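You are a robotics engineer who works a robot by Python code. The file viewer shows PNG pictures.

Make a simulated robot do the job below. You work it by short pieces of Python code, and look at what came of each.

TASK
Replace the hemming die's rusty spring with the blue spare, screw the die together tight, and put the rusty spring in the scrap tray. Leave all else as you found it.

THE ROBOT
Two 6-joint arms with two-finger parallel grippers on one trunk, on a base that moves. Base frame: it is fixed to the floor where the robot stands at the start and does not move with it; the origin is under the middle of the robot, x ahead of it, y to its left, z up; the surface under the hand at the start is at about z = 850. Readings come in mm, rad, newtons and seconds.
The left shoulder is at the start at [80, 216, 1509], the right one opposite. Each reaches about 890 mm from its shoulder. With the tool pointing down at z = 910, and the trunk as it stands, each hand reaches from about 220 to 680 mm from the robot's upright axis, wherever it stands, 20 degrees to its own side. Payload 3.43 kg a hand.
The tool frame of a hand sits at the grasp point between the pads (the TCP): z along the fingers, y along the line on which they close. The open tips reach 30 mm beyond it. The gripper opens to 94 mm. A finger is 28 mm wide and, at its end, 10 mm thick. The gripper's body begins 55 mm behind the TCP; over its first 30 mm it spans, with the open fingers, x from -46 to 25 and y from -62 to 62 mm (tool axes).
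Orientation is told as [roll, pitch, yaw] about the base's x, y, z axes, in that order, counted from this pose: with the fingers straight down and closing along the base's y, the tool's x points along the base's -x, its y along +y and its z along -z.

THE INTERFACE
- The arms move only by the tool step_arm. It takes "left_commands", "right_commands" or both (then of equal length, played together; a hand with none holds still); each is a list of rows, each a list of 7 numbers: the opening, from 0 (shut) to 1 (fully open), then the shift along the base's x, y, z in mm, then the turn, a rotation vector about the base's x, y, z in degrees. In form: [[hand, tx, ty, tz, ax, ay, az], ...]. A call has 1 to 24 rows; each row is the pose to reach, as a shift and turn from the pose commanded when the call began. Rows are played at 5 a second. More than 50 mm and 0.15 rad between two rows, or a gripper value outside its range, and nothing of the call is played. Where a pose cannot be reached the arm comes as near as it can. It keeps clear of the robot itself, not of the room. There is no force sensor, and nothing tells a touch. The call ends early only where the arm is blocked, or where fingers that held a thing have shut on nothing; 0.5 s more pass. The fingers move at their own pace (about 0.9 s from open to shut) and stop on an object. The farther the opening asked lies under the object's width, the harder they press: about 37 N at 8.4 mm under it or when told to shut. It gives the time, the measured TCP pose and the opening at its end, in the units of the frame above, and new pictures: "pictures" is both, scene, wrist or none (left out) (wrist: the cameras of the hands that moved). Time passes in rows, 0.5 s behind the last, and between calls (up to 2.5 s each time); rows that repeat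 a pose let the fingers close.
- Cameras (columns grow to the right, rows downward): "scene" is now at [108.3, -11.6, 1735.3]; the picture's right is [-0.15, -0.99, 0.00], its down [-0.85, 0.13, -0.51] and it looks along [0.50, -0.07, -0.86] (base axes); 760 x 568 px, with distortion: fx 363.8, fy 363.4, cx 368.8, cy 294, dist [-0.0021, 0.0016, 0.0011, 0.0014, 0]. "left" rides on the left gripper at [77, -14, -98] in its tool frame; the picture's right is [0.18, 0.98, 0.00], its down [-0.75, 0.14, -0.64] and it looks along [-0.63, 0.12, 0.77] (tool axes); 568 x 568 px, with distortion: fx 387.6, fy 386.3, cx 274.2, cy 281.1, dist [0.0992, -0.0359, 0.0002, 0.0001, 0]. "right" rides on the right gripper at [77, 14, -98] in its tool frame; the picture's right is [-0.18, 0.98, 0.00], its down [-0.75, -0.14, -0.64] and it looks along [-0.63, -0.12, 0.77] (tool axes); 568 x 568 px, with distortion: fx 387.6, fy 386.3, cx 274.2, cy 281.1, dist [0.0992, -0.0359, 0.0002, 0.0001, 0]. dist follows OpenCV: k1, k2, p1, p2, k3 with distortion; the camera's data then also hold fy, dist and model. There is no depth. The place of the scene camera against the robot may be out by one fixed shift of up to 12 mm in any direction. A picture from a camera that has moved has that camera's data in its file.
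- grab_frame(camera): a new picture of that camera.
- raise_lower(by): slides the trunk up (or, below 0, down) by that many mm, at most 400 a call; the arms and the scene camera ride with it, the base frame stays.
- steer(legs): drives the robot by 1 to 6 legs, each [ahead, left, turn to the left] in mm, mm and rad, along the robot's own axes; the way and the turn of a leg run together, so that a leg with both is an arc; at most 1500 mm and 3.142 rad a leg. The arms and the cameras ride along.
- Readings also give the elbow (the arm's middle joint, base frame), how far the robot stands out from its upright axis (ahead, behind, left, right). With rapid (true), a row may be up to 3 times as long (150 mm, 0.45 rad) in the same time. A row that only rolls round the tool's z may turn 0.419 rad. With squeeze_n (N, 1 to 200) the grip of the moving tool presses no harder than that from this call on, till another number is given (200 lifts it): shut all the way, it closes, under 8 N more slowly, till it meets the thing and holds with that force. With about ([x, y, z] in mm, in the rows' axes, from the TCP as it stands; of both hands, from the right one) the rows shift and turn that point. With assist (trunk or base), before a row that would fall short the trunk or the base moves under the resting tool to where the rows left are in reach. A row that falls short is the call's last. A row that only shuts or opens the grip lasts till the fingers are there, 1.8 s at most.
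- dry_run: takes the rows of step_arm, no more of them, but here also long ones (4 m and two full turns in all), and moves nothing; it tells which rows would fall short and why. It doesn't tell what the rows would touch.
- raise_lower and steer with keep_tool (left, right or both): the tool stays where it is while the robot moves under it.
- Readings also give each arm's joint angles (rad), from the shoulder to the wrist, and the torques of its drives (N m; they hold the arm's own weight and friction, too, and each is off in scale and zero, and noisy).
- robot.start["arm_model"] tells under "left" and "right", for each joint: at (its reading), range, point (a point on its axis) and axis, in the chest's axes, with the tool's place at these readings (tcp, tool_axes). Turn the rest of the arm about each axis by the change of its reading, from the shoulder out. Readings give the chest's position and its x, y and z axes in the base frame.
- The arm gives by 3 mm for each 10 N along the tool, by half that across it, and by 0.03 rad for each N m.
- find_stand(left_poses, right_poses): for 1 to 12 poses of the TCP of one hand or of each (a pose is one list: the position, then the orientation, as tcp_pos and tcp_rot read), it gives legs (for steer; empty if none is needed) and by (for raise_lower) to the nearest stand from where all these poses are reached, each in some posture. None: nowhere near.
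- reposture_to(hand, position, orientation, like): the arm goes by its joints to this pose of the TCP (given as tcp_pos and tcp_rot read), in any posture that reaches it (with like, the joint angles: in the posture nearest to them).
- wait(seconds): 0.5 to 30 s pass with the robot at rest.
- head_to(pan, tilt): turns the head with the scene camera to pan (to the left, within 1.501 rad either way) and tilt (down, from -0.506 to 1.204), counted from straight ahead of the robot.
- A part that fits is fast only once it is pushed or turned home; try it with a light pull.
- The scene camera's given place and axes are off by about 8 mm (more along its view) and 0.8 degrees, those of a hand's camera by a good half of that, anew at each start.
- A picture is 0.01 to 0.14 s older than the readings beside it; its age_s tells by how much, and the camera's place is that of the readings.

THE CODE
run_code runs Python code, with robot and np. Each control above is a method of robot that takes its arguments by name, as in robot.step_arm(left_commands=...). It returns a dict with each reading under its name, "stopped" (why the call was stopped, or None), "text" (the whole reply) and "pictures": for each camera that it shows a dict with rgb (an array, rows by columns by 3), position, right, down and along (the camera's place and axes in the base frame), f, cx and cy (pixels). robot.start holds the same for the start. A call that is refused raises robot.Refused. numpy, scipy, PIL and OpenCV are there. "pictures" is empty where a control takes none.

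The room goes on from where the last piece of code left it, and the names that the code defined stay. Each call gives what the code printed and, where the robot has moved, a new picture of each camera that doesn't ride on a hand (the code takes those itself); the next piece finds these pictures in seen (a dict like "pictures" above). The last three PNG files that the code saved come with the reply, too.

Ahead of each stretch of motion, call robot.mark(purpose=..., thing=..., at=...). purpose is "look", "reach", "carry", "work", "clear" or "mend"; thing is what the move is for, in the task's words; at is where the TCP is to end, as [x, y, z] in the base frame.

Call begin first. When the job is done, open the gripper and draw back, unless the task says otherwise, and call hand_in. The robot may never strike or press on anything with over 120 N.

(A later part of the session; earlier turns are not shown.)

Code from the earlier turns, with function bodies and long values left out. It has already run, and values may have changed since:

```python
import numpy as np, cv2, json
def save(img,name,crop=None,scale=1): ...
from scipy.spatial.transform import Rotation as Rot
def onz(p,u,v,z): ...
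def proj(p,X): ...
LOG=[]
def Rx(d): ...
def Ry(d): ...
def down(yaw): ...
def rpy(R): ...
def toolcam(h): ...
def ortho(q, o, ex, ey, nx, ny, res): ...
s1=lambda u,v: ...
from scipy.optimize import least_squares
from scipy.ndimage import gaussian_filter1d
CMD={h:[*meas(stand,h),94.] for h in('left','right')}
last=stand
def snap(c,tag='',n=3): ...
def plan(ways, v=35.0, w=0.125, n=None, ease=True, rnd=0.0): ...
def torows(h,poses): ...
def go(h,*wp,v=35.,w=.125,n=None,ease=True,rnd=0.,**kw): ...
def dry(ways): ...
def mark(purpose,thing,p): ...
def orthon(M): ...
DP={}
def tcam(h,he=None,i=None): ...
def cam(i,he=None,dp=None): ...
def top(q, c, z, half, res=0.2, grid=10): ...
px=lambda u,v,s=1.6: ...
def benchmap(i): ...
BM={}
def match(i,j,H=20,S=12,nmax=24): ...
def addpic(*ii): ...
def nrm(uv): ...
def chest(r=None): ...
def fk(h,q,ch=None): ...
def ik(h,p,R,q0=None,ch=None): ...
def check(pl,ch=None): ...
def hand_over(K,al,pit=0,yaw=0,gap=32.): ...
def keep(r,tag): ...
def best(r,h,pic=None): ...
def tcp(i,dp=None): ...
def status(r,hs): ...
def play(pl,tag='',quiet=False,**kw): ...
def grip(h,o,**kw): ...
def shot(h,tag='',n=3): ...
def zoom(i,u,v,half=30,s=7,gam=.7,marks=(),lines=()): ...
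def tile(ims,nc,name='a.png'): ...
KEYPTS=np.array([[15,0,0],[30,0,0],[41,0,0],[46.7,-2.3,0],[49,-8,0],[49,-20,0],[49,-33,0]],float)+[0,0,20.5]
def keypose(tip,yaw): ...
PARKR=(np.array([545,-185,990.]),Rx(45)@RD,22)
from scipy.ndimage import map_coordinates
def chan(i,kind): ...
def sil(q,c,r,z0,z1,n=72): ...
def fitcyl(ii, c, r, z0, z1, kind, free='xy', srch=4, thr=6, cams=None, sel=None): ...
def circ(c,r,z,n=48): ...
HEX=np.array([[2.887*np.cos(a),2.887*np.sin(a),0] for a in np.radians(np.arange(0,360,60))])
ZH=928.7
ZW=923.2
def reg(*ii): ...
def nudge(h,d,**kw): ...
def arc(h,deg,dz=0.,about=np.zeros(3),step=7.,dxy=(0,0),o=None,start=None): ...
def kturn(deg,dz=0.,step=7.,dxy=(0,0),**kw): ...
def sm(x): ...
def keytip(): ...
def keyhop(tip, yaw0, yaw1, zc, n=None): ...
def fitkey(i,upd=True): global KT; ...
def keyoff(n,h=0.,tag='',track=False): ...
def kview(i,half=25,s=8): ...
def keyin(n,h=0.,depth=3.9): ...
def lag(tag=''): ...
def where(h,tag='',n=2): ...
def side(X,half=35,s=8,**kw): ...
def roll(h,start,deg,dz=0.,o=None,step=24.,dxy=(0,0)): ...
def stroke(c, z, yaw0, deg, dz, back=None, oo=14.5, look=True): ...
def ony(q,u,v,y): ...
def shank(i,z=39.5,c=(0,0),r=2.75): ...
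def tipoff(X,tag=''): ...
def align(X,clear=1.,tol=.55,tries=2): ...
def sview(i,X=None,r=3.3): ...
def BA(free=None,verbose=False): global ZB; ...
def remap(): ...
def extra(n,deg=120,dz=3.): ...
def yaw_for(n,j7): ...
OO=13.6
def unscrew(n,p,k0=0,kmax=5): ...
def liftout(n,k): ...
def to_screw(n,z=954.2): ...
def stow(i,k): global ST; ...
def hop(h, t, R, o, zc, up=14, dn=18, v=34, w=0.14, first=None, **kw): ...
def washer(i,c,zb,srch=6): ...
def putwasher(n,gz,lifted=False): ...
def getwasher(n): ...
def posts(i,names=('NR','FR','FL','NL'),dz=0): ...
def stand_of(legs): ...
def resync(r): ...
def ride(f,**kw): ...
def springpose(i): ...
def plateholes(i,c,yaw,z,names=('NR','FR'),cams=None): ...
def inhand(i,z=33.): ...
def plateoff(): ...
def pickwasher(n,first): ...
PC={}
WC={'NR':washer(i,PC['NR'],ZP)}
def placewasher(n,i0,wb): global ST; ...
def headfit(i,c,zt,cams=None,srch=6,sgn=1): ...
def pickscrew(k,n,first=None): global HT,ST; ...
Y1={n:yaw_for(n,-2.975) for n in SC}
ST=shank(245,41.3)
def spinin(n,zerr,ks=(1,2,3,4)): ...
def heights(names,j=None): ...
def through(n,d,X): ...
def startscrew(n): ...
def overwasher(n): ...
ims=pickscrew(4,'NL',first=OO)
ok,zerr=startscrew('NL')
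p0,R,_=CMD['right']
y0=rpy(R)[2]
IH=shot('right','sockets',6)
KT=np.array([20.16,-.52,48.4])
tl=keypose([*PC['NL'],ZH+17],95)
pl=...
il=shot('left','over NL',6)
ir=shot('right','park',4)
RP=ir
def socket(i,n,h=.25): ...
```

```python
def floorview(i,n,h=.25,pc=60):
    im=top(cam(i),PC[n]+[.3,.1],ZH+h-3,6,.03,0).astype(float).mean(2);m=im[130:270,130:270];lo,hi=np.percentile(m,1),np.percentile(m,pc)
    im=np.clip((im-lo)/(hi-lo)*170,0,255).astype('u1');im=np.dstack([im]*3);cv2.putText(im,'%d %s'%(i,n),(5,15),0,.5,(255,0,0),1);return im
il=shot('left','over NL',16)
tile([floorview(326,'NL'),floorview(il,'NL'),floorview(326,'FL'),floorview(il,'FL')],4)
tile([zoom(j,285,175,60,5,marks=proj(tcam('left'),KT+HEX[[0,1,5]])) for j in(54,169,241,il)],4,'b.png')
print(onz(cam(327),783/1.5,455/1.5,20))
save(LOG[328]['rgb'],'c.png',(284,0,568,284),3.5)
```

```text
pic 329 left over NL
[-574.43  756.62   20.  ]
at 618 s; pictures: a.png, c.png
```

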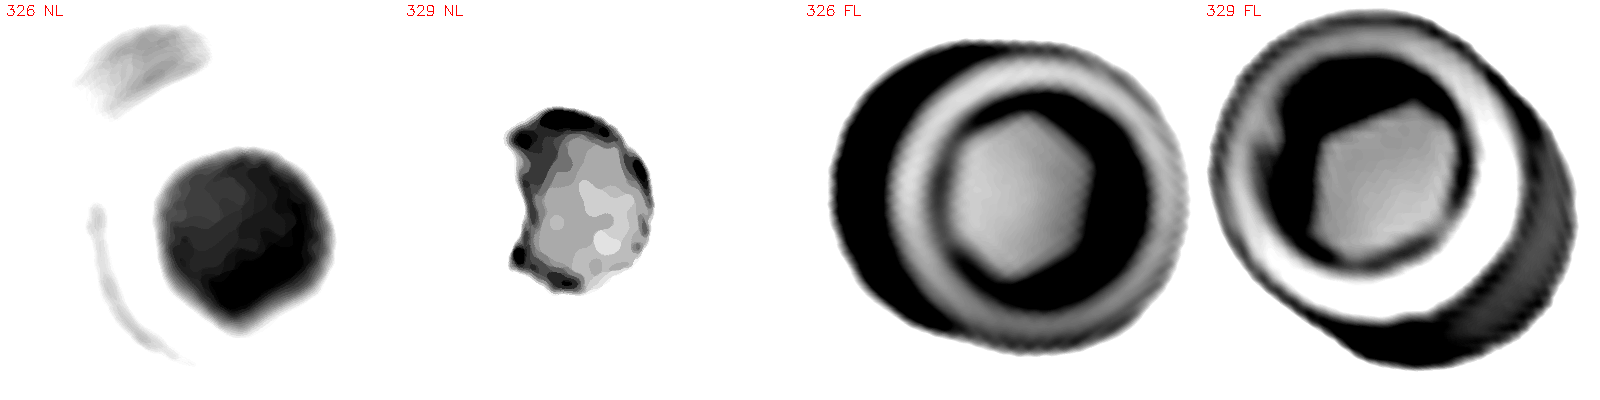

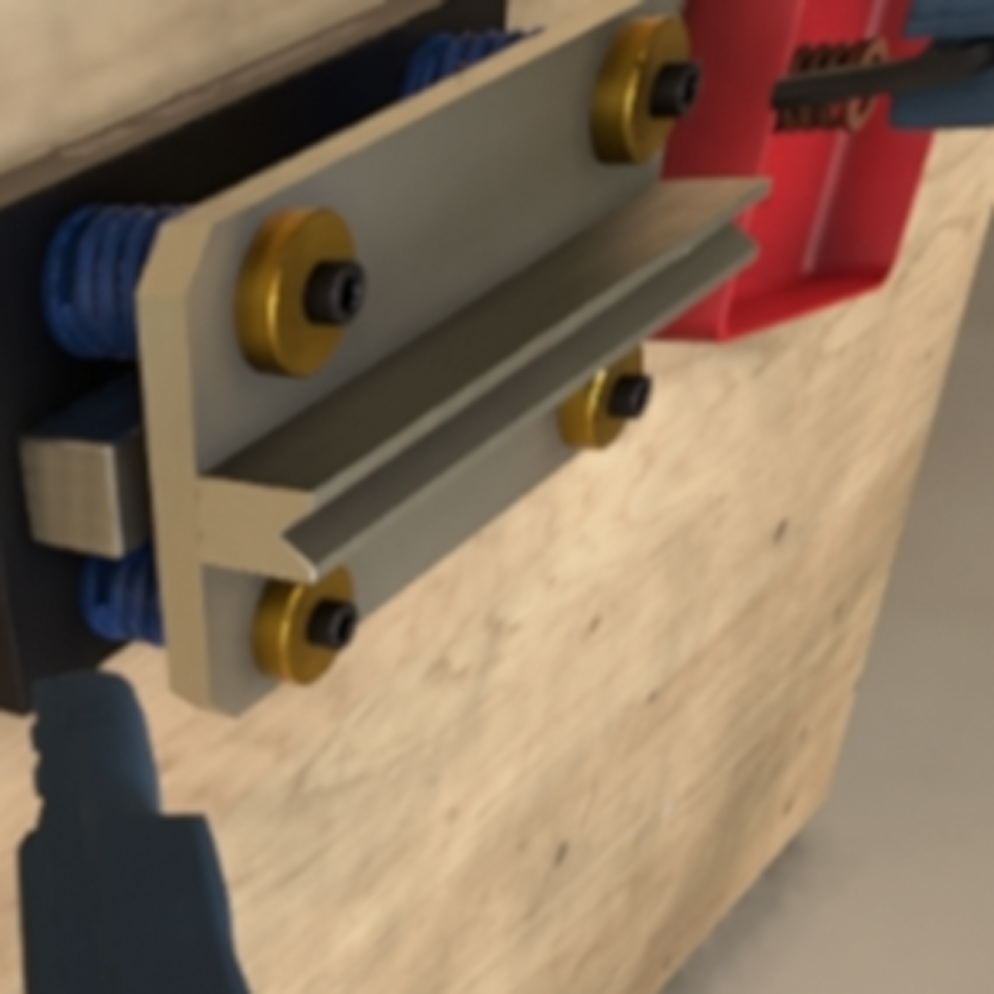

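```python
tile([zoom(j,285,175,60,5,marks=proj(tcam('left'),KT+HEX[[0,1,5]])) for j in(54,169,241,il)],2,'k.png')
```

```text
at 618 s; pictures: k.png
```

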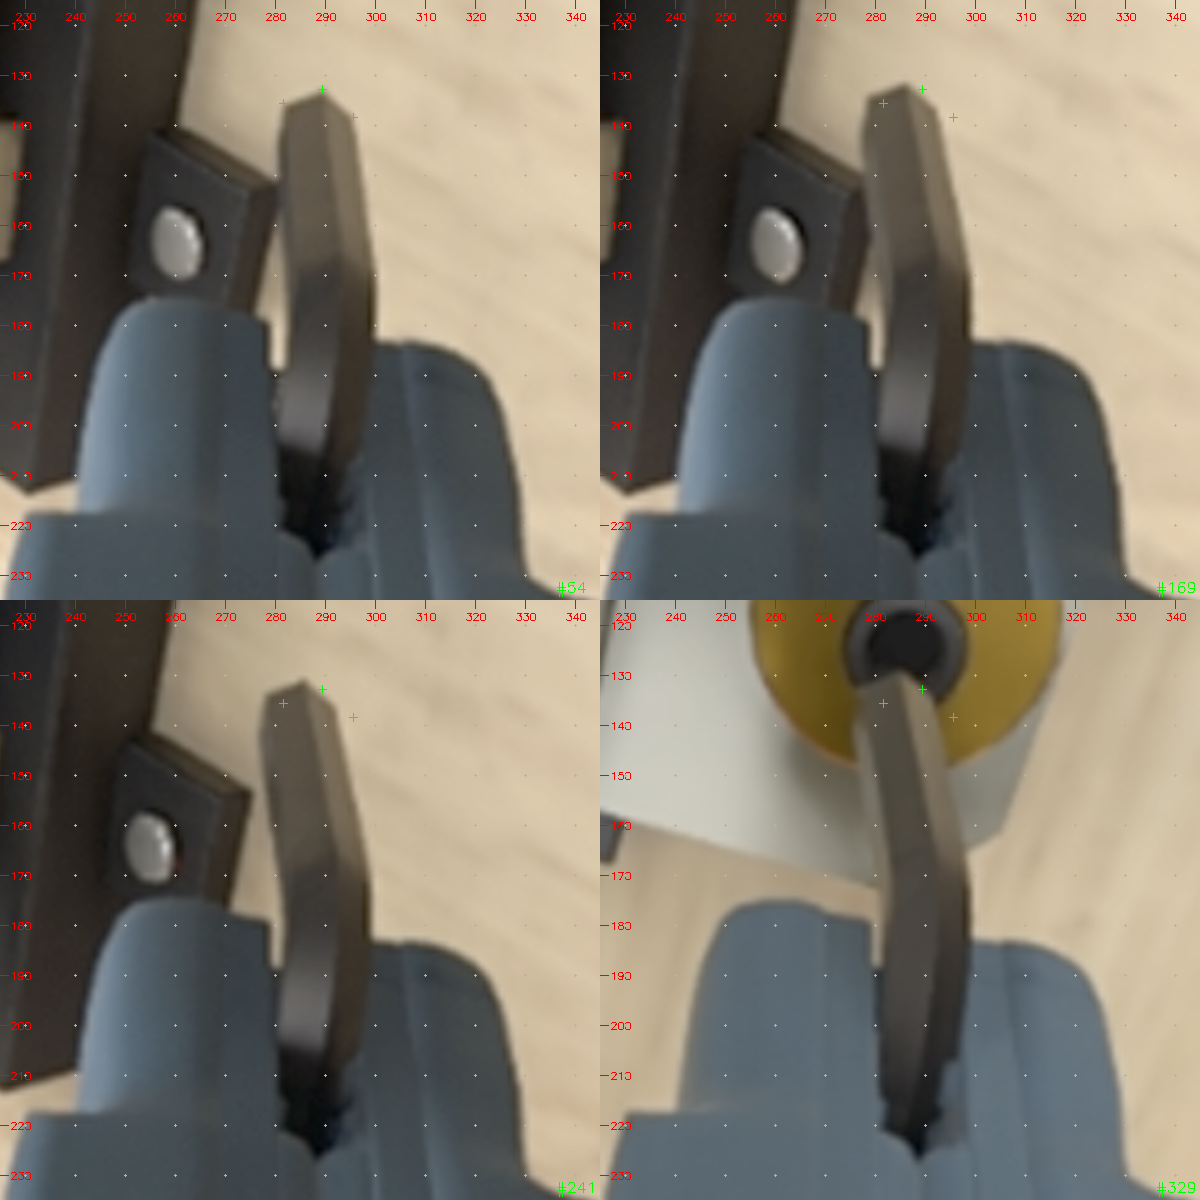

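```python
addpic(163,166,182,201,326,327);KEYF=list(BM);BA([163,166,182,201,326,327])
KT=onz(tcam('left'),284.7,129.8,48.4)-HEX[0];fitkey(329);fitkey(311,False)
KR=Rx(3.)@Ry(.6)
def keypose(tip,yaw):
    R=down(yaw)@KR.T;return np.array(tip,float)-R@KT,R,0
def ringfit(i,n,h):
    xd=tcp(i)[1][:2,0];return fitcyl(i,PC[n],4.65,ZH+h-.1,ZH+h-.1,'b','xyr',3,thr=2,sel=lambda e,far:e@xd>-.45)
def keyoff(n,h=.2,tag='',track=False):
    i,_=where('left','key '+n+tag,3)
    if track: fitkey(i)
    p,R=tcp(i);tip=p+R@KT;f=ringfit(i,n,h);c=np.array([f['x'],f['y']])
    d=tip-np.r_[(c+PC[n])/2 if i in DP and np.hypot(*(c-PC[n]))<.6 else c,ZH+h]
    print('  ',n,'tip-head',d,'ring-map',c-PC[n],'r',f['r'])
    return i,d
print(ringfit(327,'NL',.2),PC['NL'],ringfit(327,'FL',.2),PC['FL'])
e=tcp(327)[0]-CMD['left'][0];print(e)
go('left',keypose(np.r_[PC['NL'],ZH+6]-e*.7,115),keypose(np.r_[PC['NL'],ZH+2]-e*.7,115),v=6)
i,d=keyoff('NL',track=True);tile([kview(i,30,10)],1)
```

```text
163 {1: 10, 4: 10, 54: 7, 46: 3, 48: 6, 126: 10, 147: 9}
166 {4: 14, 34: 3, 46: 7, 48: 5, 126: 4, 163: 11}
182 {2: 4, 4: 24, 54: 23, 34: 5, 46: 17, 126: 5, 147: 5, 163: 5, 166: 6}
201 {1: 12, 4: 12, 54: 7, 46: 6, 48: 8, 126: 12, 147: 7, 163: 24, 166: 15, 182: 6}
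326 {54: 11, 75: 3, 126: 7, 147: 11, 163: 4, 182: 8, 201: 4}
327 {326: 8}
key tip [21.13 -1.94 48.4 ] res 0.36
key tip [20.84 -0.81 48.4 ] res 0.06
{'x': 538.41, 'y': 93.01, 'r': 4.83, 'b': 928.8, 't': 928.8, 'h': 0.0, 'n': 47, 'med': 0.09} [538.1   92.92] {'x': 597.37, 'y': 92.45, 'r': 5.83, 'b': 928.8, 't': 928.8, 'h': 0.0, 'n': 45, 'med': 0.31} [598.1   92.68]
[ 0.02 -0.38  0.23]
l p [528.06 112.21 979.08] rpy [  3.01  -0.57 115.09] dp [-1.86  0.08 -0.11] dr [-0.04 -0.    0.09] op 3.8 chest z 1508.9 
   q [-0.353, 0.15, 0.0, 1.623, 0.03, -1.817, 2.344] tq [-1.63, 10.11, -0.69, 9.0, 0.09, -0.03, -0.11]
bench px rms 0.14 26
pic 330 left key NL at [529.05 113.29 978.9 ] err [-0.86  1.15 -0.29] rot err [-0.02 -0.    0.1 ] dp [0.49 0.57 0.42]
key tip [21.04 -1.88 48.4 ] res 0.3
   NL tip-head [-0.95  1.58  1.36] ring-map [ 0.03 -0.22] r 4.85
at 619 s; pictures: scene, a.png
```

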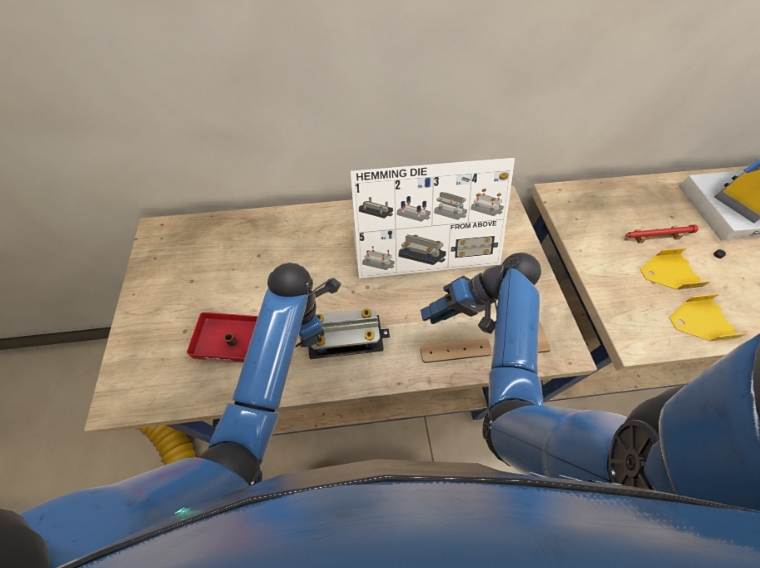

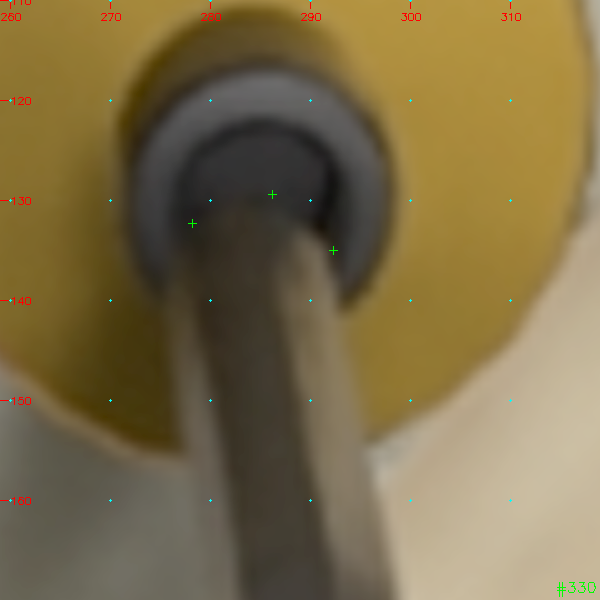

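```python
def fitkey(i,upd=True,sr0=2.5):
    global KT,KR
    q=tcam('left');rgb=LOG[i]['rgb'].astype(float);k=KT.copy()
    def pts(k,e=0):
        up=np.array([-.15,(0.05-k[1])*14/33,-14])
        segs=[(HEX[0],HEX[5],.2,.8),(HEX[0],HEX[1],.2,.8),(HEX[4],HEX[4]+up,.3,1),(HEX[1],HEX[1]+up,.3,1)]
        return np.concatenate([proj(q,k+a+(np.linspace(s0,s1,8)[:,None]+e)*(b-a)) for a,b,s0,s1 in segs])
    for sr in(sr0,2,1.5):
        U=pts(k);T=pts(k,.01)-U;N=np.c_[T[:,1],-T[:,0]];N/=np.linalg.norm(N,axis=1)[:,None]
        s=np.arange(-sr,sr+.01,.1);G=U[:,None]+s[None,:,None]*N[:,None]
        g=np.sqrt(sum(gaussian_filter1d(map_coordinates(rgb[...,c],[G[...,1],G[...,0]],order=3),5,axis=1,order=1,mode='nearest')**2 for c in range(3)))
        E=U+s[g.argmax(1)][:,None]*N;w=np.minimum(1,g.max(1)/1.5)
        so=least_squares(lambda x:w*((pts(np.r_[x,k[2]])-E)*N).sum(1),k[:2],loss='soft_l1',f_scale=.4);k[:2]=so.x
    print('   key tip',k,'res',np.median(abs(so.fun)).round(2))
    if upd: KT=k
    return k
fitkey(241,False);fitkey(329);fitkey(330,False)
def keyin(n,h=.2,depth=4.1):
    i,d=keyoff(n,h);ims=[kview(i)]
    for _ in range(2):
        if np.hypot(*d[:2])<.6: break
        nudge('left',np.r_[-.85*d[:2],.9-d[2]],n=1,quiet=True);i,d=keyoff(n,h);ims.append(kview(i))
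    p0,R,_=CMD['left'];c=p0+np.r_[-.7*d[:2],-d[2]]
    play({'left':[(c+[0,0,z],R,0) for z in(.5,-1.2,-depth)]})
    i,d=keyoff(n,h);ims.append(kview(i));tile(ims,len(ims),'b.png');return d
mark('work','tighten the near left screw with the hex key',CMD['left'][0]+[0,0,-5])
d=keyin('NL')
```

```text
key tip [20.54 -1.88 48.4 ] res 0.05
   key tip [21.08 -2.28 48.4 ] res 0.29
   key tip [21.26 -2.51 48.4 ] res 0.13
bench px rms 0.14 26
pic 331 left key NL at [529.05 113.23 978.9 ] err [-0.87  1.1  -0.29] rot err [-0.02  0.    0.09] dp [0.48 0.51 0.42]
   NL tip-head [-0.58  1.7   1.33] ring-map [ 0.03 -0.29] r 4.84
bench px rms 0.16 24
pic 332 left key NL at [529.85 112.1  978.55] err [-0.55  1.41 -0.2 ] rot err [-0.07  0.    0.07] dp [-0.42  0.36  0.59]
   NL tip-head [0.11 0.41 1.01] ring-map [ 0.25 -0.06] r 4.89
l p [529.47 110.95 974.81] rpy [  3.08  -0.49 115.01] dp [-0.86  0.55  1.16] dr [-0.13  0.03  0.01] op 3.8 chest z 1508.9 
   q [-0.354, 0.154, 0.0, 1.604, 0.031, -1.803, 2.346] tq [-1.16, 10.71, -0.87, 7.73, 0.02, 0.19, -0.04]
bench px rms 0.17 26
pic 333 left key NL at [530.13 111.39 974.76] err [-0.19  0.99  1.11] rot err [-0.08  0.03 -0.01] dp [ 0.74  0.33 -0.03]
   NL tip-head [ 0.34 -0.32 -2.79] ring-map [ 0.26 -0.05] r 4.91
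at 621 s; pictures: scene, b.png
```

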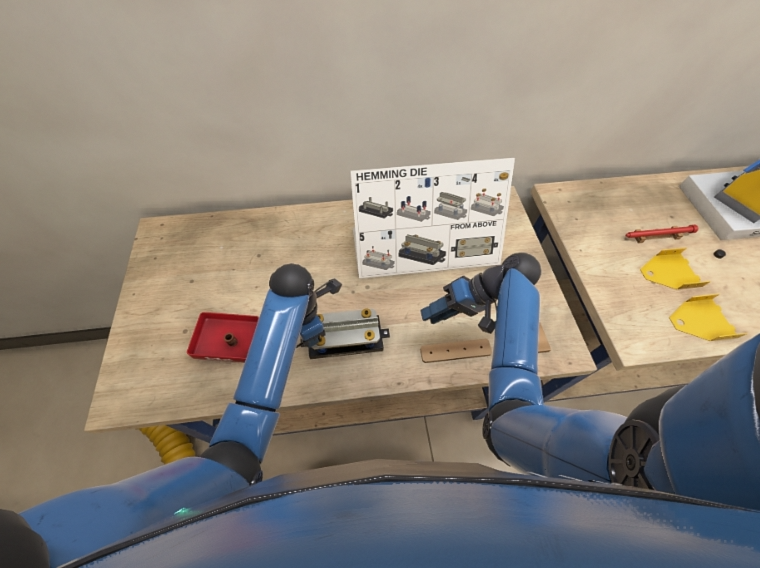

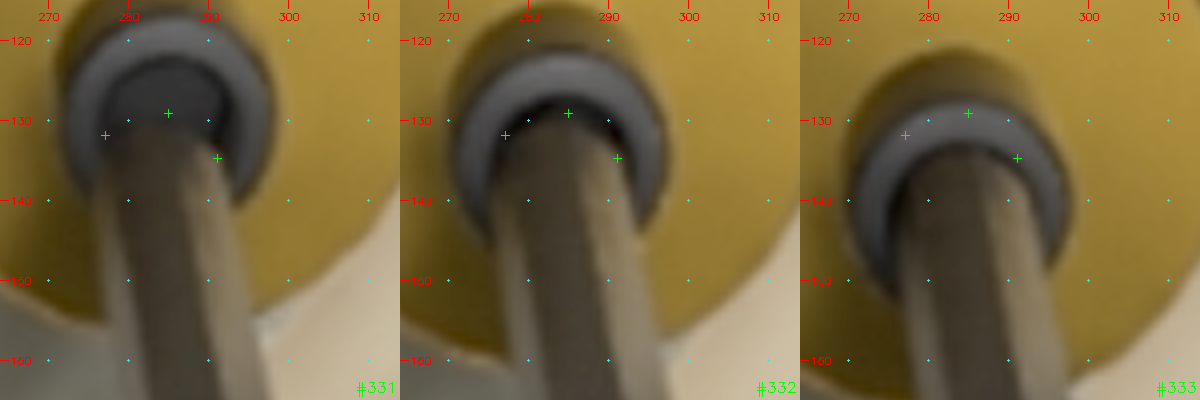

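```python
def kstate():
    p,R=best(last,'left');e=Rot.from_matrix(R@CMD['left'][1].T).as_rotvec(degrees=True);tq=last['left_joint torques']
    print('yaw cmd',rpy(CMD['left'][1])[2].round(1),'lag',e,'dp',p-CMD['left'][0],'tq',tq[4:],'op',last['left_opening'])
    return e[2],tq[6],last['left_opening']
def tighten(steps):
    tot=0
    for s in steps:
        kturn(-s,dz=-s/360,step=8.3,quiet=True);tot+=s;lg,tq,op=kstate()
        if tq<-.35 or lg>1.1 or op>4.4: break
    print('turned',tot);return tot
tot=tighten([8,8,16,16,16]+[8]*10)
i,d=keyoff('NL',0);tile([zoom(i,285,175,60,5),zoom(shot('right'),*proj(cam(RP),[*PC['NL'],930])[0],30,10)],2)
```

```text
yaw cmd 107.0 lag [ 0.07 -0.08 -0.02] dp [-0.97  1.27  1.5 ] tq [0.3, 0.19, -0.06] op 3.8
yaw cmd 99.0 lag [-0.02 -0.19  0.07] dp [-0.78  0.07  1.26] tq [0.49, 0.05, -0.07] op 3.8
yaw cmd 83.0 lag [ 0.09 -0.12 -0.19] dp [-0.65 -0.    0.82] tq [0.47, 0.2, -0.1] op 3.8
yaw cmd 67.0 lag [-0.04  0.18 -0.09] dp [-2.15  0.86  0.21] tq [0.67, 0.0, -0.03] op 3.8
yaw cmd 51.0 lag [ 0.09 -0.07 -0.11] dp [-1.87 -0.01  0.76] tq [0.47, 0.28, -0.04] op 3.8
yaw cmd 43.0 lag [0.04 0.04 0.24] dp [-0.47  0.84  1.03] tq [0.79, 0.39, 0.02] op 3.8
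yaw cmd 35.0 lag [ 0.14 -0.21  0.05] dp [-0.6   0.44  1.29] tq [0.75, -0.18, -0.09] op 3.8
yaw cmd 27.0 lag [ 0.09 -0.43 -0.12] dp [-0.66 -0.65  0.27] tq [0.93, -0.32, -0.08] op 3.8
yaw cmd 19.0 lag [ 0.05 -0.14 -0.12] dp [-0.99  0.58 -0.05] tq [0.6, -0.27, -0.11] op 3.8
yaw cmd 11.0 lag [ 0.14 -0.28  0.34] dp [-0.89  0.52  1.75] tq [0.47, 0.12, -0.13] op 3.8
yaw cmd 3.0 lag [0.02 0.22 0.24] dp [-0.48  0.61  1.14] tq [-0.03, 0.33, -0.25] op 3.8
yaw cmd -5.0 lag [ 0.06 -0.08  0.32] dp [-0.19  0.29  1.75] tq [-0.21, 0.01, -0.34] op 3.8
yaw cmd -13.0 lag [ 0.18 -0.25  0.58] dp [-1.66  1.26  1.3 ] tq [-0.18, 0.28, -0.39] op 3.8
turned 128
pic 334 left key NL at [557.68  88.38 973.62] err [-1.09  1.6   0.32] rot err [ 0.07 -0.36  1.48] dp [ 0.38  0.69 -0.87]
   NL tip-head [-0.1  -0.36 -3.87] ring-map [-0.25  0.47] r 4.76
pic 335 right
at 630 s; pictures: scene, a.png
```

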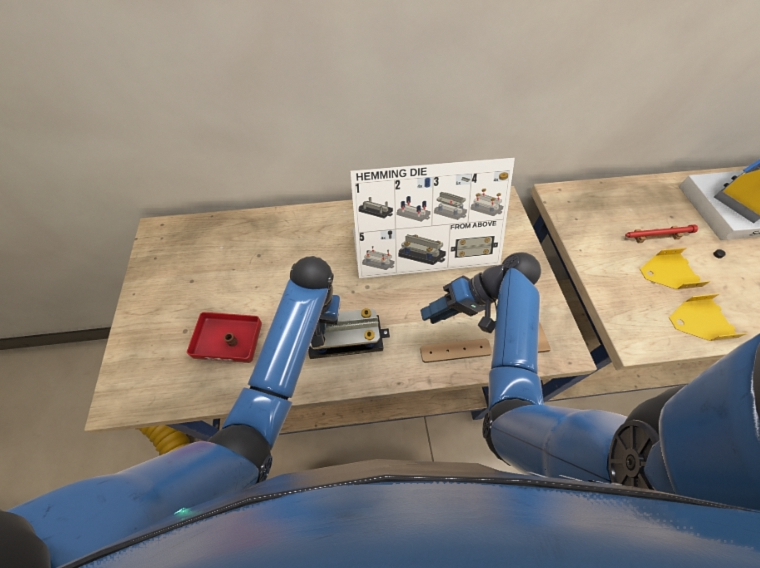

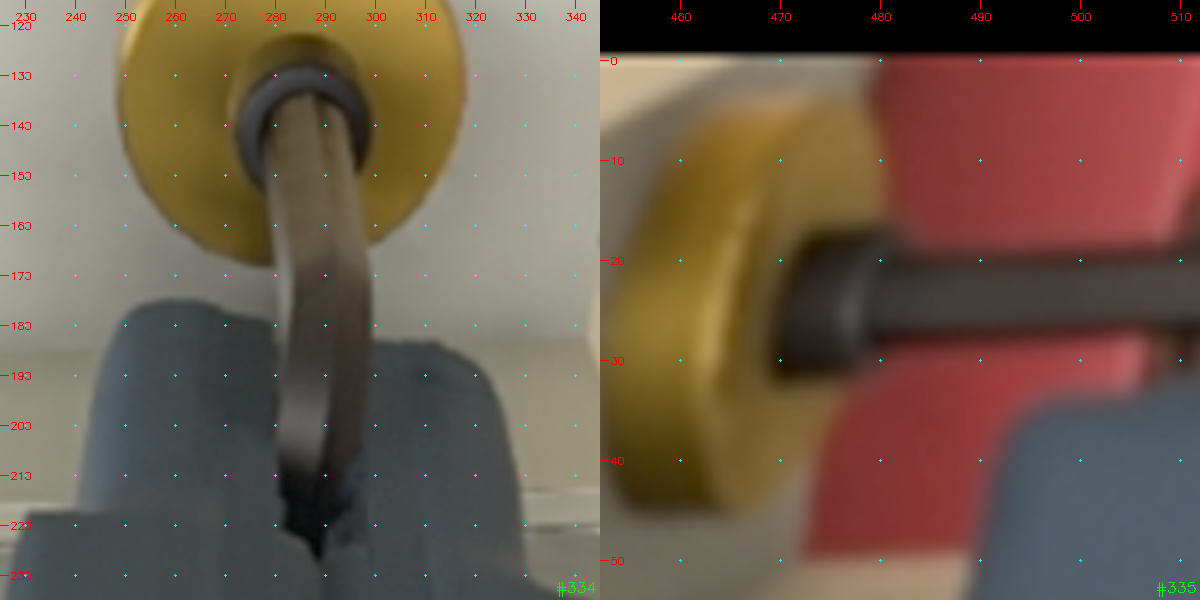

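```python
def tighten(steps,T=-.78):
    tot=0
    for s in steps:
        kturn(-s,dz=-s/360,step=8.3,quiet=True);tot+=s;lg,tq,op=kstate()
        if tq<T or lg>1.8 or op>4.6: break
    print('turned',tot);return tot
tot=tighten([8]*5)
i,d=keyoff('NL',0);tile([zoom(i,285,175,60,5),zoom(shot('right'),*proj(cam(RP),[*PC['NL'],930])[0],30,10)],2)
```

```text
yaw cmd -21.0 lag [-0.   -0.3   0.66] dp [-2.18  1.53  1.13] tq [0.27, 0.06, -0.43] op 3.8
yaw cmd -29.0 lag [-0.14 -0.51  1.04] dp [-1.5   1.37  1.54] tq [0.62, -0.34, -0.42] op 3.9
yaw cmd -37.0 lag [ 0.11 -0.58  1.  ] dp [-2.38  1.03  1.31] tq [0.9, -0.01, -0.53] op 3.9
yaw cmd -45.0 lag [-0.17 -0.53  1.22] dp [-1.08  1.85  1.13] tq [1.09, 0.0, -0.68] op 3.9
yaw cmd -53.0 lag [ 0.02 -0.67  1.54] dp [-0.84  1.95  1.42] tq [1.22, -0.04, -0.7] op 3.9
turned 40
pic 336 left key NL at [550.33  77.05 974.04] err [-0.63  1.97  0.85] rot err [-0.09 -0.69  2.08] dp [-0.11  0.02 -0.37]
   NL tip-head [-0.12  0.02 -3.51] ring-map [0.35 0.32] r 4.83
pic 337 right
at 633 s; pictures: scene, a.png
```

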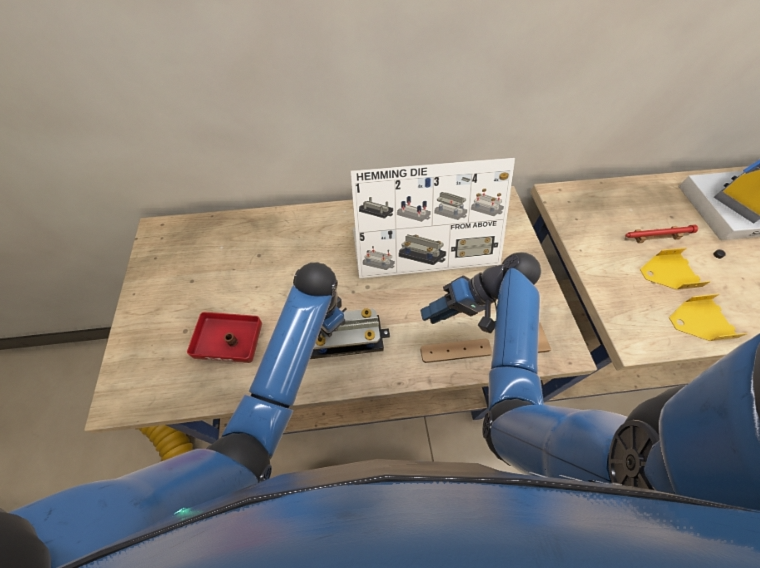

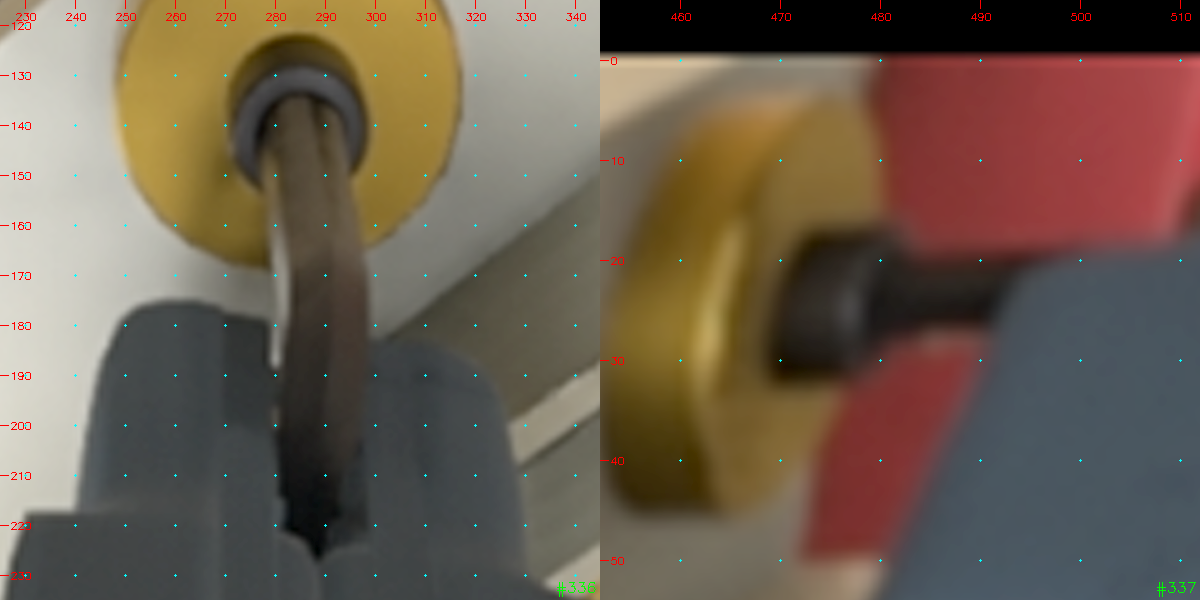

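```python
kstate()
i=shot('left','NL tight',3);reg(i);print(i)
j=shot('right','NL tight side',3)
save(LOG[i]['rgb'],'a.png');save(LOG[j]['rgb'],'b.png')
print(CMD['left'][0],rpy(CMD['left'][1]),keytip())
```

```text
yaw cmd -53.0 lag [ 0.02 -0.67  1.54] dp [-0.84  1.95  1.42] tq [1.22, -0.04, -0.7] op 3.9
pic 338 left NL tight
338
pic 339 right NL tight side
[550.96  75.08 973.18] [  3.   -0.6 -53. ] [538.79  91.66 924.51]
at 633 s; pictures: a.png, b.png
```

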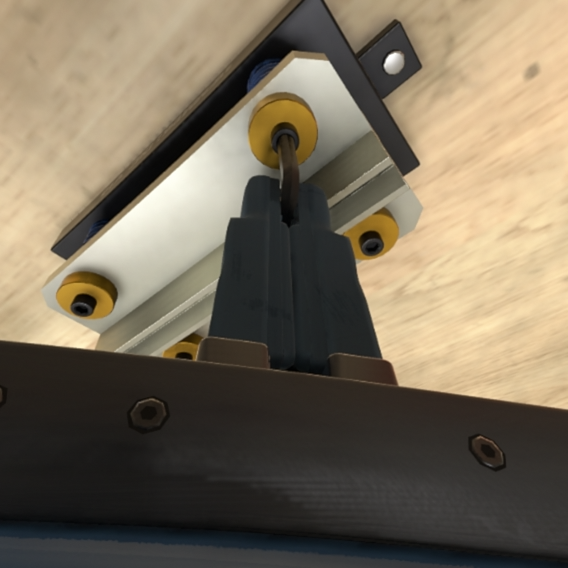

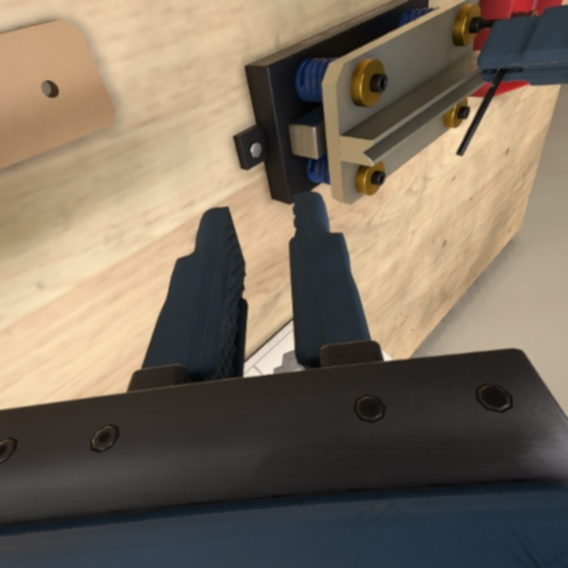

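```python
print([(k,LOG[k].get('tag'),LOG[k].get('cam',None) if isinstance(LOG[k].get('cam',None),str) else None) for k in range(325,len(LOG))])
i=shot('left','NL tight avg',8);reg(i)
tile([floorview(i,'NR'),socket(i,'NR'),floorview(i,'FL'),socket(i,'FL')],2,'a.png')
```

```text
[(325, 'turned', 'right'), (326, 'sockets', 'right'), (327, 'over NL', 'left'), (328, 'park', 'right'), (329, 'over NL', 'left'), (330, 'key NL', 'left'), (331, 'key NL', 'left'), (332, 'key NL', 'left'), (333, 'key NL', 'left'), (334, 'key NL', 'left'), (335, '', 'right'), (336, 'key NL', 'left'), (337, '', 'right'), (338, 'NL tight', 'left'), (339, 'NL tight side', 'right')]
pic 340 left NL tight avg
340 NR corner angle -1.9 amp 0.018 c [0.18 0.2 ]
340 FL corner angle 2.3 amp 0.022 c [0.37 0.19]
at 633 s; pictures: a.png
```

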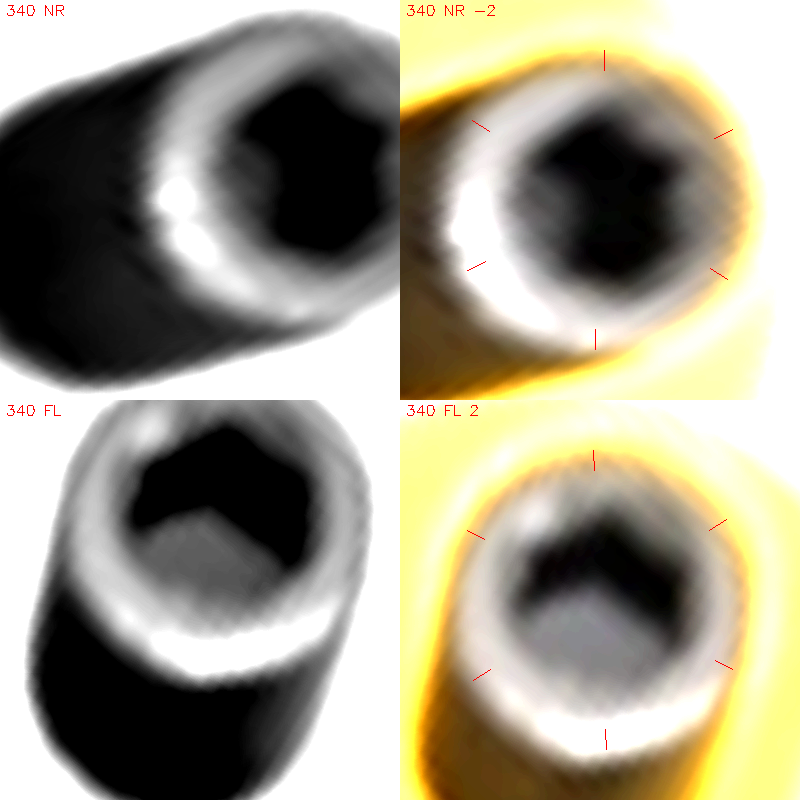

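```python
mark('work','near-left screw',CMD['left'][0])
kturn(4,step=8,quiet=True);kstate()
i,d=keyoff('NL',h=0)
tile([kview(340),kview(i)],2,'a.png')
```

```text
yaw cmd -49.0 lag [ 0.08 -0.1  -0.1 ] dp [-1.24  1.1  -0.07] tq [0.64, 0.25, -0.01] op 3.8
pic 341 left key NL at [550.91  76.84 973.75] err [-1.18  0.87  0.56] rot err [ 0.23 -0.12 -0.26] dp [-0.28  0.06  0.3 ]
   NL tip-head [-0.47 -0.32 -3.59] ring-map [0.31 0.35] r 4.81
at 633 s; pictures: scene, a.png
```

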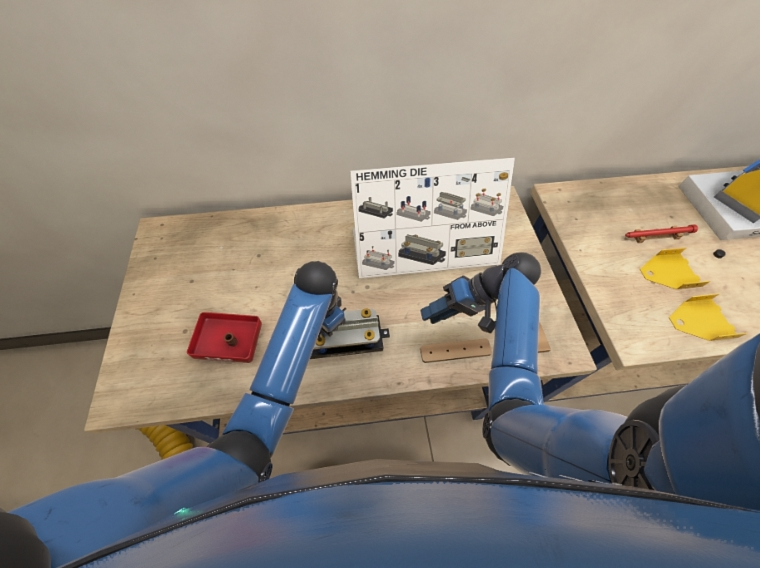

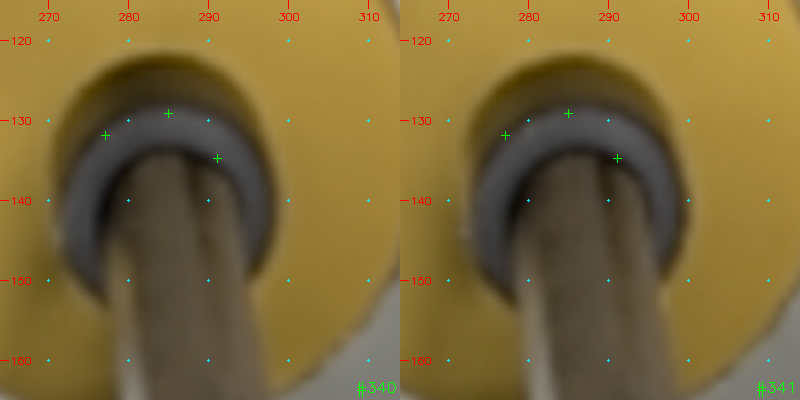

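```python
def tighten(steps,T=-.98,L=2.8,O=4.4):
    tot=0
    for s in steps:
        kturn(-s,dz=-s/360 if s>30 else 0,step=8.3,quiet=True);tot+=s;lg,tq,op=kstate()
        if tq<T or lg>L or op>O: break
    print('turned',tot);return tot
tighten([16,10])
i,d=keyoff('NL',h=0)
j=shot('right','NL tight side',3)
u=proj(cam(RP),[*PC['NL'],935])[0]
tile([kview(341),kview(i),zoom(339,*u,25,8),zoom(j,*u,25,8)],2,'a.png')
```

```text
yaw cmd -65.0 lag [-0.34 -0.54  1.57] dp [-1.    2.17  1.12] tq [0.58, 0.03, -0.93] op 4.0
yaw cmd -75.0 lag [-0.07 -0.08  1.78] dp [0.16 2.04 1.56] tq [0.67, 0.19, -1.05] op 4.7
turned 26
pic 342 left key NL at [544.21  73.68 974.61] err [0.34 1.95 1.43] rot err [-0.24 -0.13  2.33] dp [ 0.27 -0.57  0.4 ]
   NL tip-head [-0.4   0.32 -2.85] ring-map [ 0.73 -0.06] r 4.83
pic 343 right NL tight side
at 635 s; pictures: scene, a.png
```

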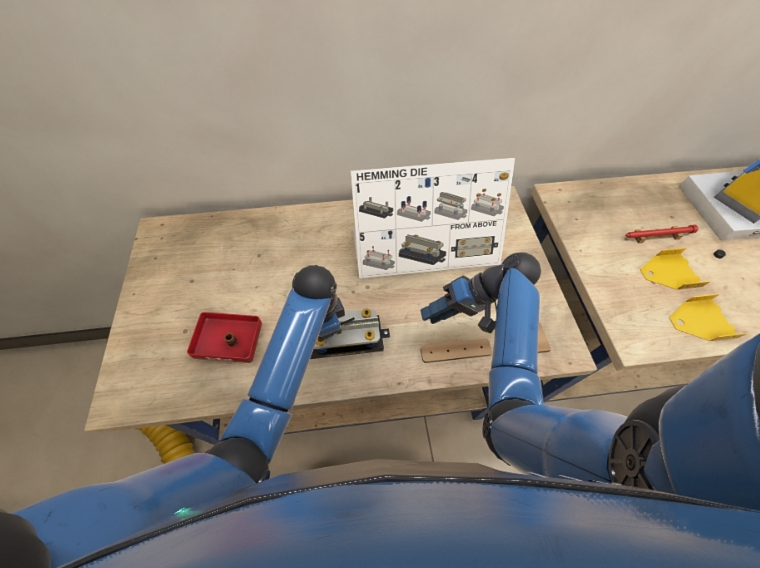

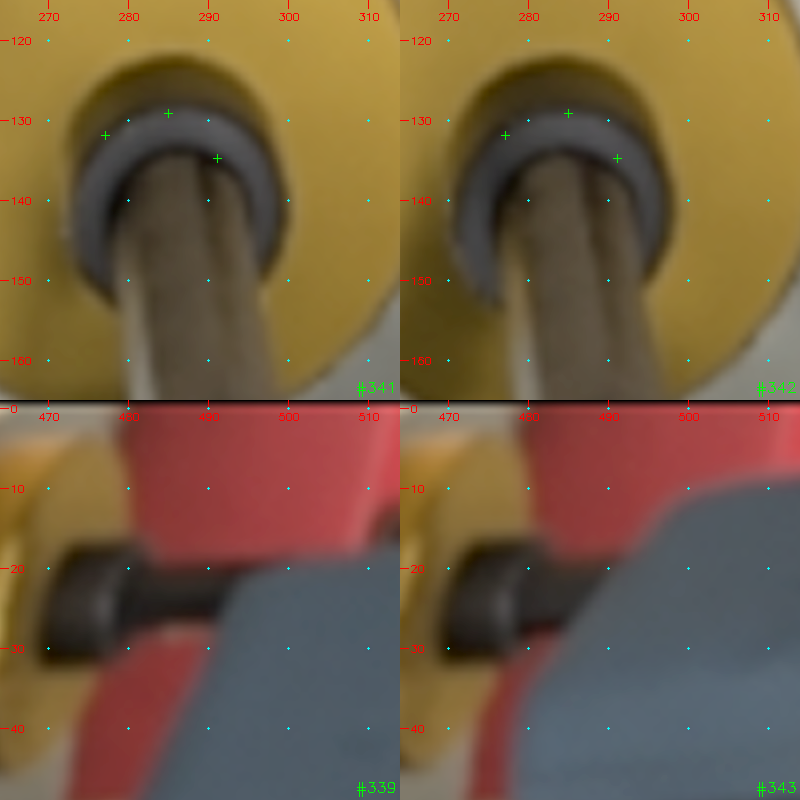

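```python
def keymove(n,yaw1,back=5.,zc=946.5,h=2.2,off=(0,0)):
    y0=rpy(CMD['left'][1])[2];sv=list(CMD['left'])
    pre=arc('left',back,0,KT,8.3);CMD['left']=list(pre[-1])
    pl=keyhop([*(PC[n]+off),ZH+h],y0+back,yaw1,zc);CMD['left']=sv
    return {'left':pre+pl['left']}
pl=keymove('FR',115)
if check(pl):
    mark('reach','far-right screw',pl['left'][-1][0]);play(pl,rapid=True)
    i,d=keyoff('FR',track=True)
    tile([kview(i),socket(i,'FR')],2,'a.png');save(LOG[i]['rgb'],'b.png')
```

```text
check left 16 rows, min margin (0.24, 4) end q [-0.54  0.47  0.    1.17  0.04 -1.67  2.53]
l p [589.39  -8.66 983.53] rpy [  3.11  -0.33 114.96] dp [0.25 0.05 3.96] dr [-0.29 -0.02 -0.04] op 3.7 chest z 1509.9 
   q [-0.538, 0.466, 0.0, 1.176, 0.042, -1.679, 2.525] tq [-1.69, 12.68, -0.84, 6.85, 0.06, 0.35, -0.03]
pic 344 left key FR at [588.97  -8.6  983.  ] err [-0.17  0.11  3.43] rot err [-0.28  0.03  0.1 ] dp [-0.83 -0.15 -0.07]
   key tip [20.75 -2.38 48.4 ] res 0.15
   FR tip-head [-0.41  0.35  5.52] ring-map [ 0.39 -0.25] r 4.89
344 FR corner angle 19.1 amp 0.017 c [ 0.19 -0.17]
at 638 s; pictures: scene, a.png, b.png
```

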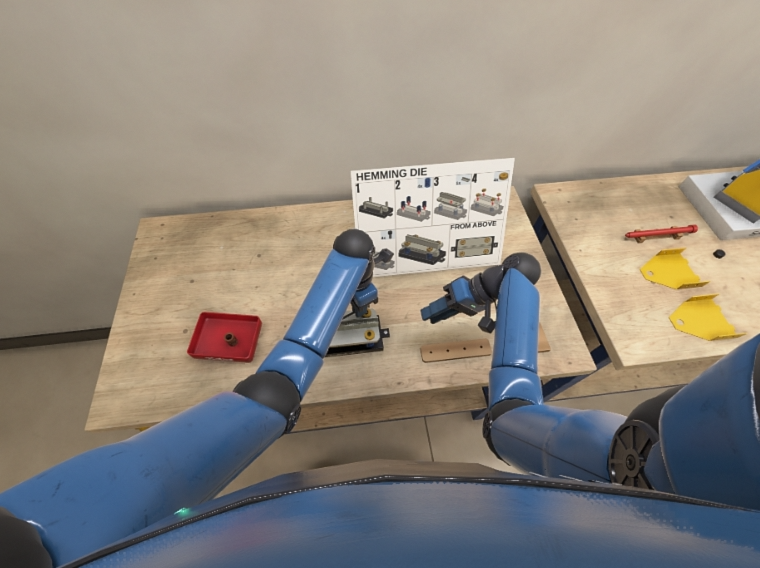

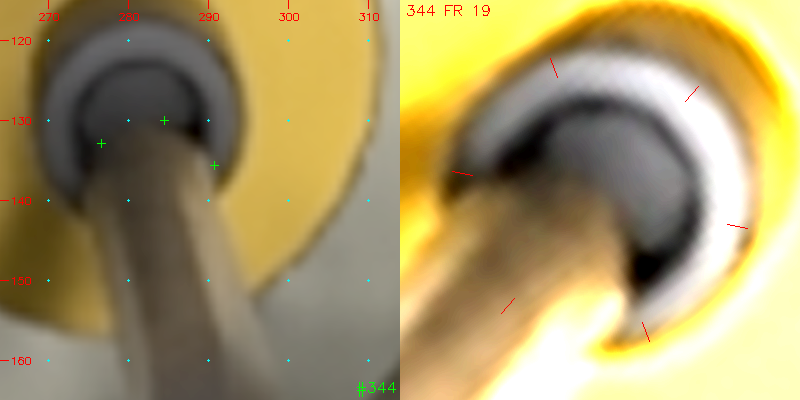

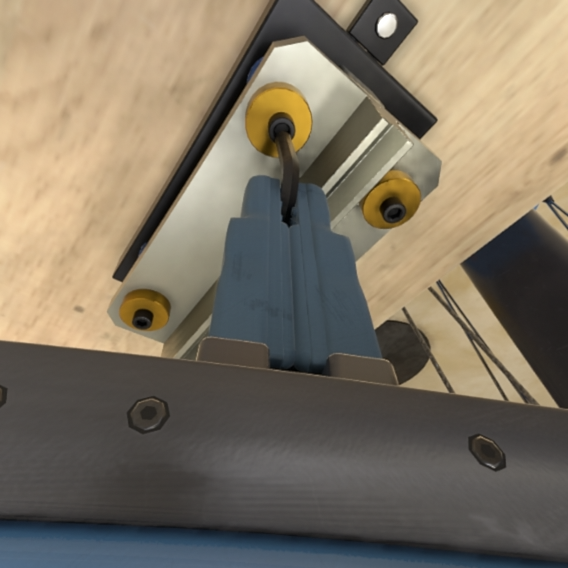

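```python
i=shot('left','key FR',6);reg(i);j=shot('right','key FR side',6)
print(best(last,'left')[0]-CMD['left'][0]);kstate()
u=proj(cam(RP),[*PC['FR'],945])[0]
tile([zoom(330,287,165,60,4),zoom(i,287,165,60,4),zoom(j,*u,40,6),zoom(339,*u,40,6)],2,'a.png');save(LOG[j]['rgb'],'b.png')
```

```text
pic 345 left key FR
pic 346 right key FR side
[0.25 0.05 3.96]
yaw cmd 115.0 lag [-0.29 -0.02 -0.04] dp [0.25 0.05 3.96] tq [0.06, 0.35, -0.03] op 3.7
at 638 s; pictures: a.png, b.png
```

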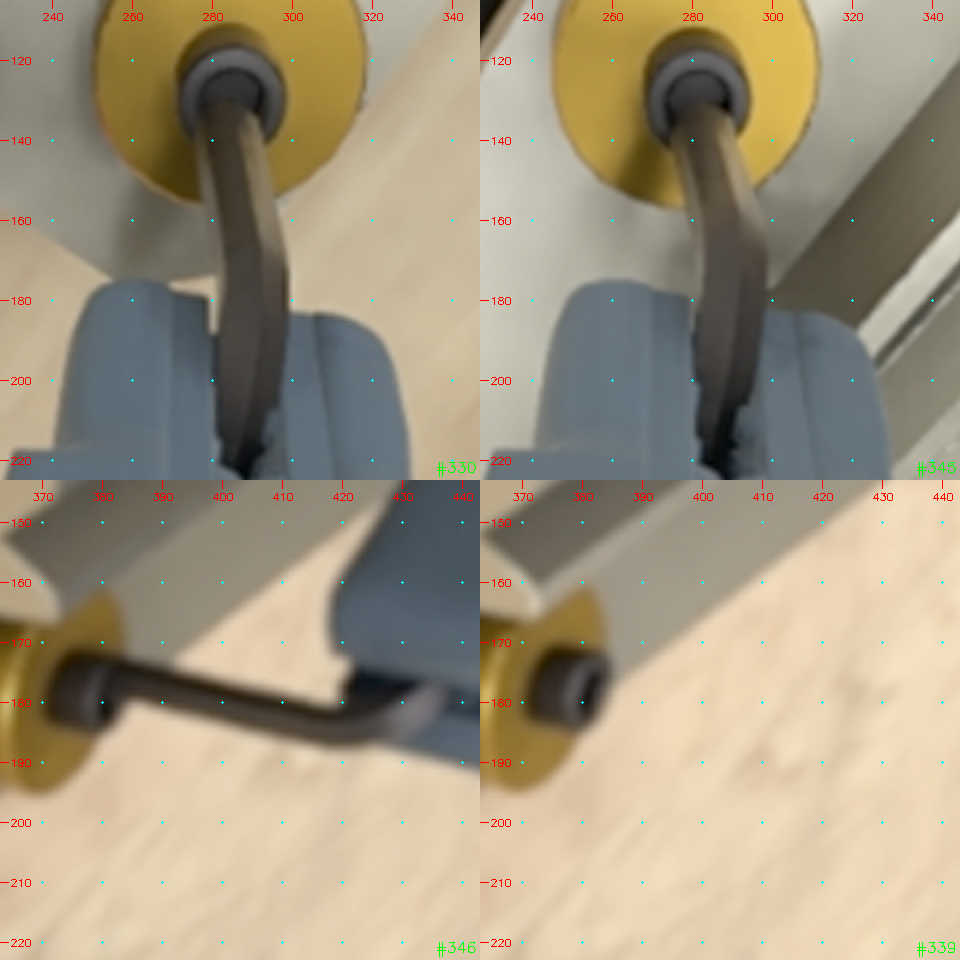

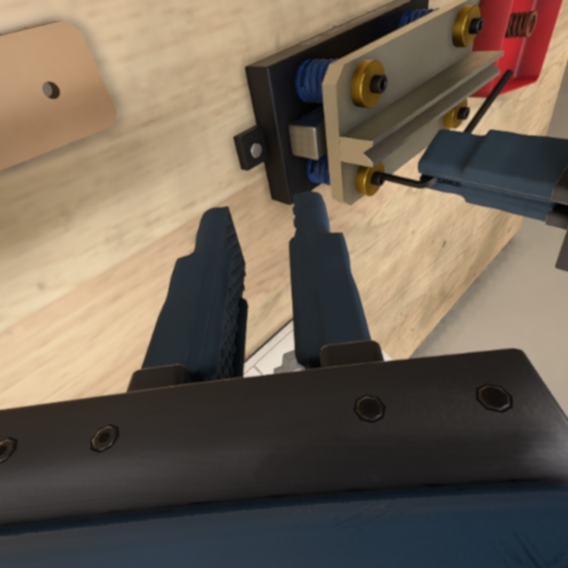

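```python
print(KEYPTS if 'KEYPTS' in globals() else None)
def keymodel(x0,z0,pit,rol,y0=0.,r=6.,Ls=33.6,Ll=93.):
    th=np.radians(np.linspace(0,90,7))
    P=np.r_[[[0,0,Ls],[0,0,20]],np.c_[-r+r*np.cos(th),0*th,r-r*np.sin(th)],[[-50,0,0],[-Ll,0,0]]]
    R=Ry(pit)@Rx(rol);return P@R.T+[x0,y0,z0]
def kproj(iL,iR,m):
    p,R=tcp(iL);return proj(cam(RP),p+m@R.T),proj(tcam('left'),m)
m0=keymodel(20.8,14.9,.6,3.9)
ims=[]
for iL,iR in((338,339),(345,346)):
    uR,uL=kproj(iL,iR,m0);print(uR.round(1)[[0,1,5,-2,-1]])
    ims+=[zoom(iR,*uR[1],30,8,marks=uR),zoom(iR,*(uR[-1]*.6+uR[-2]*.4),30,8,marks=uR)]
tile(ims,2,'a.png')
```

```text
[[ 15.    0.   20.5]
 [ 30.    0.   20.5]
 [ 41.    0.   20.5]
 [ 46.7  -2.3  20.5]
 [ 49.   -8.   20.5]
 [ 49.  -20.   20.5]
 [ 49.  -33.   20.5]]
[[475.   24.7]
 [495.4  23.2]
 [523.5  23.7]
 [491.8  93.4]
 [462.1 153.4]]
[[388.8 179.8]
 [407.2 183.3]
 [435.6 186.2]
 [477.1 125.6]
 [510.8  72.6]]
at 638 s; pictures: a.png
```

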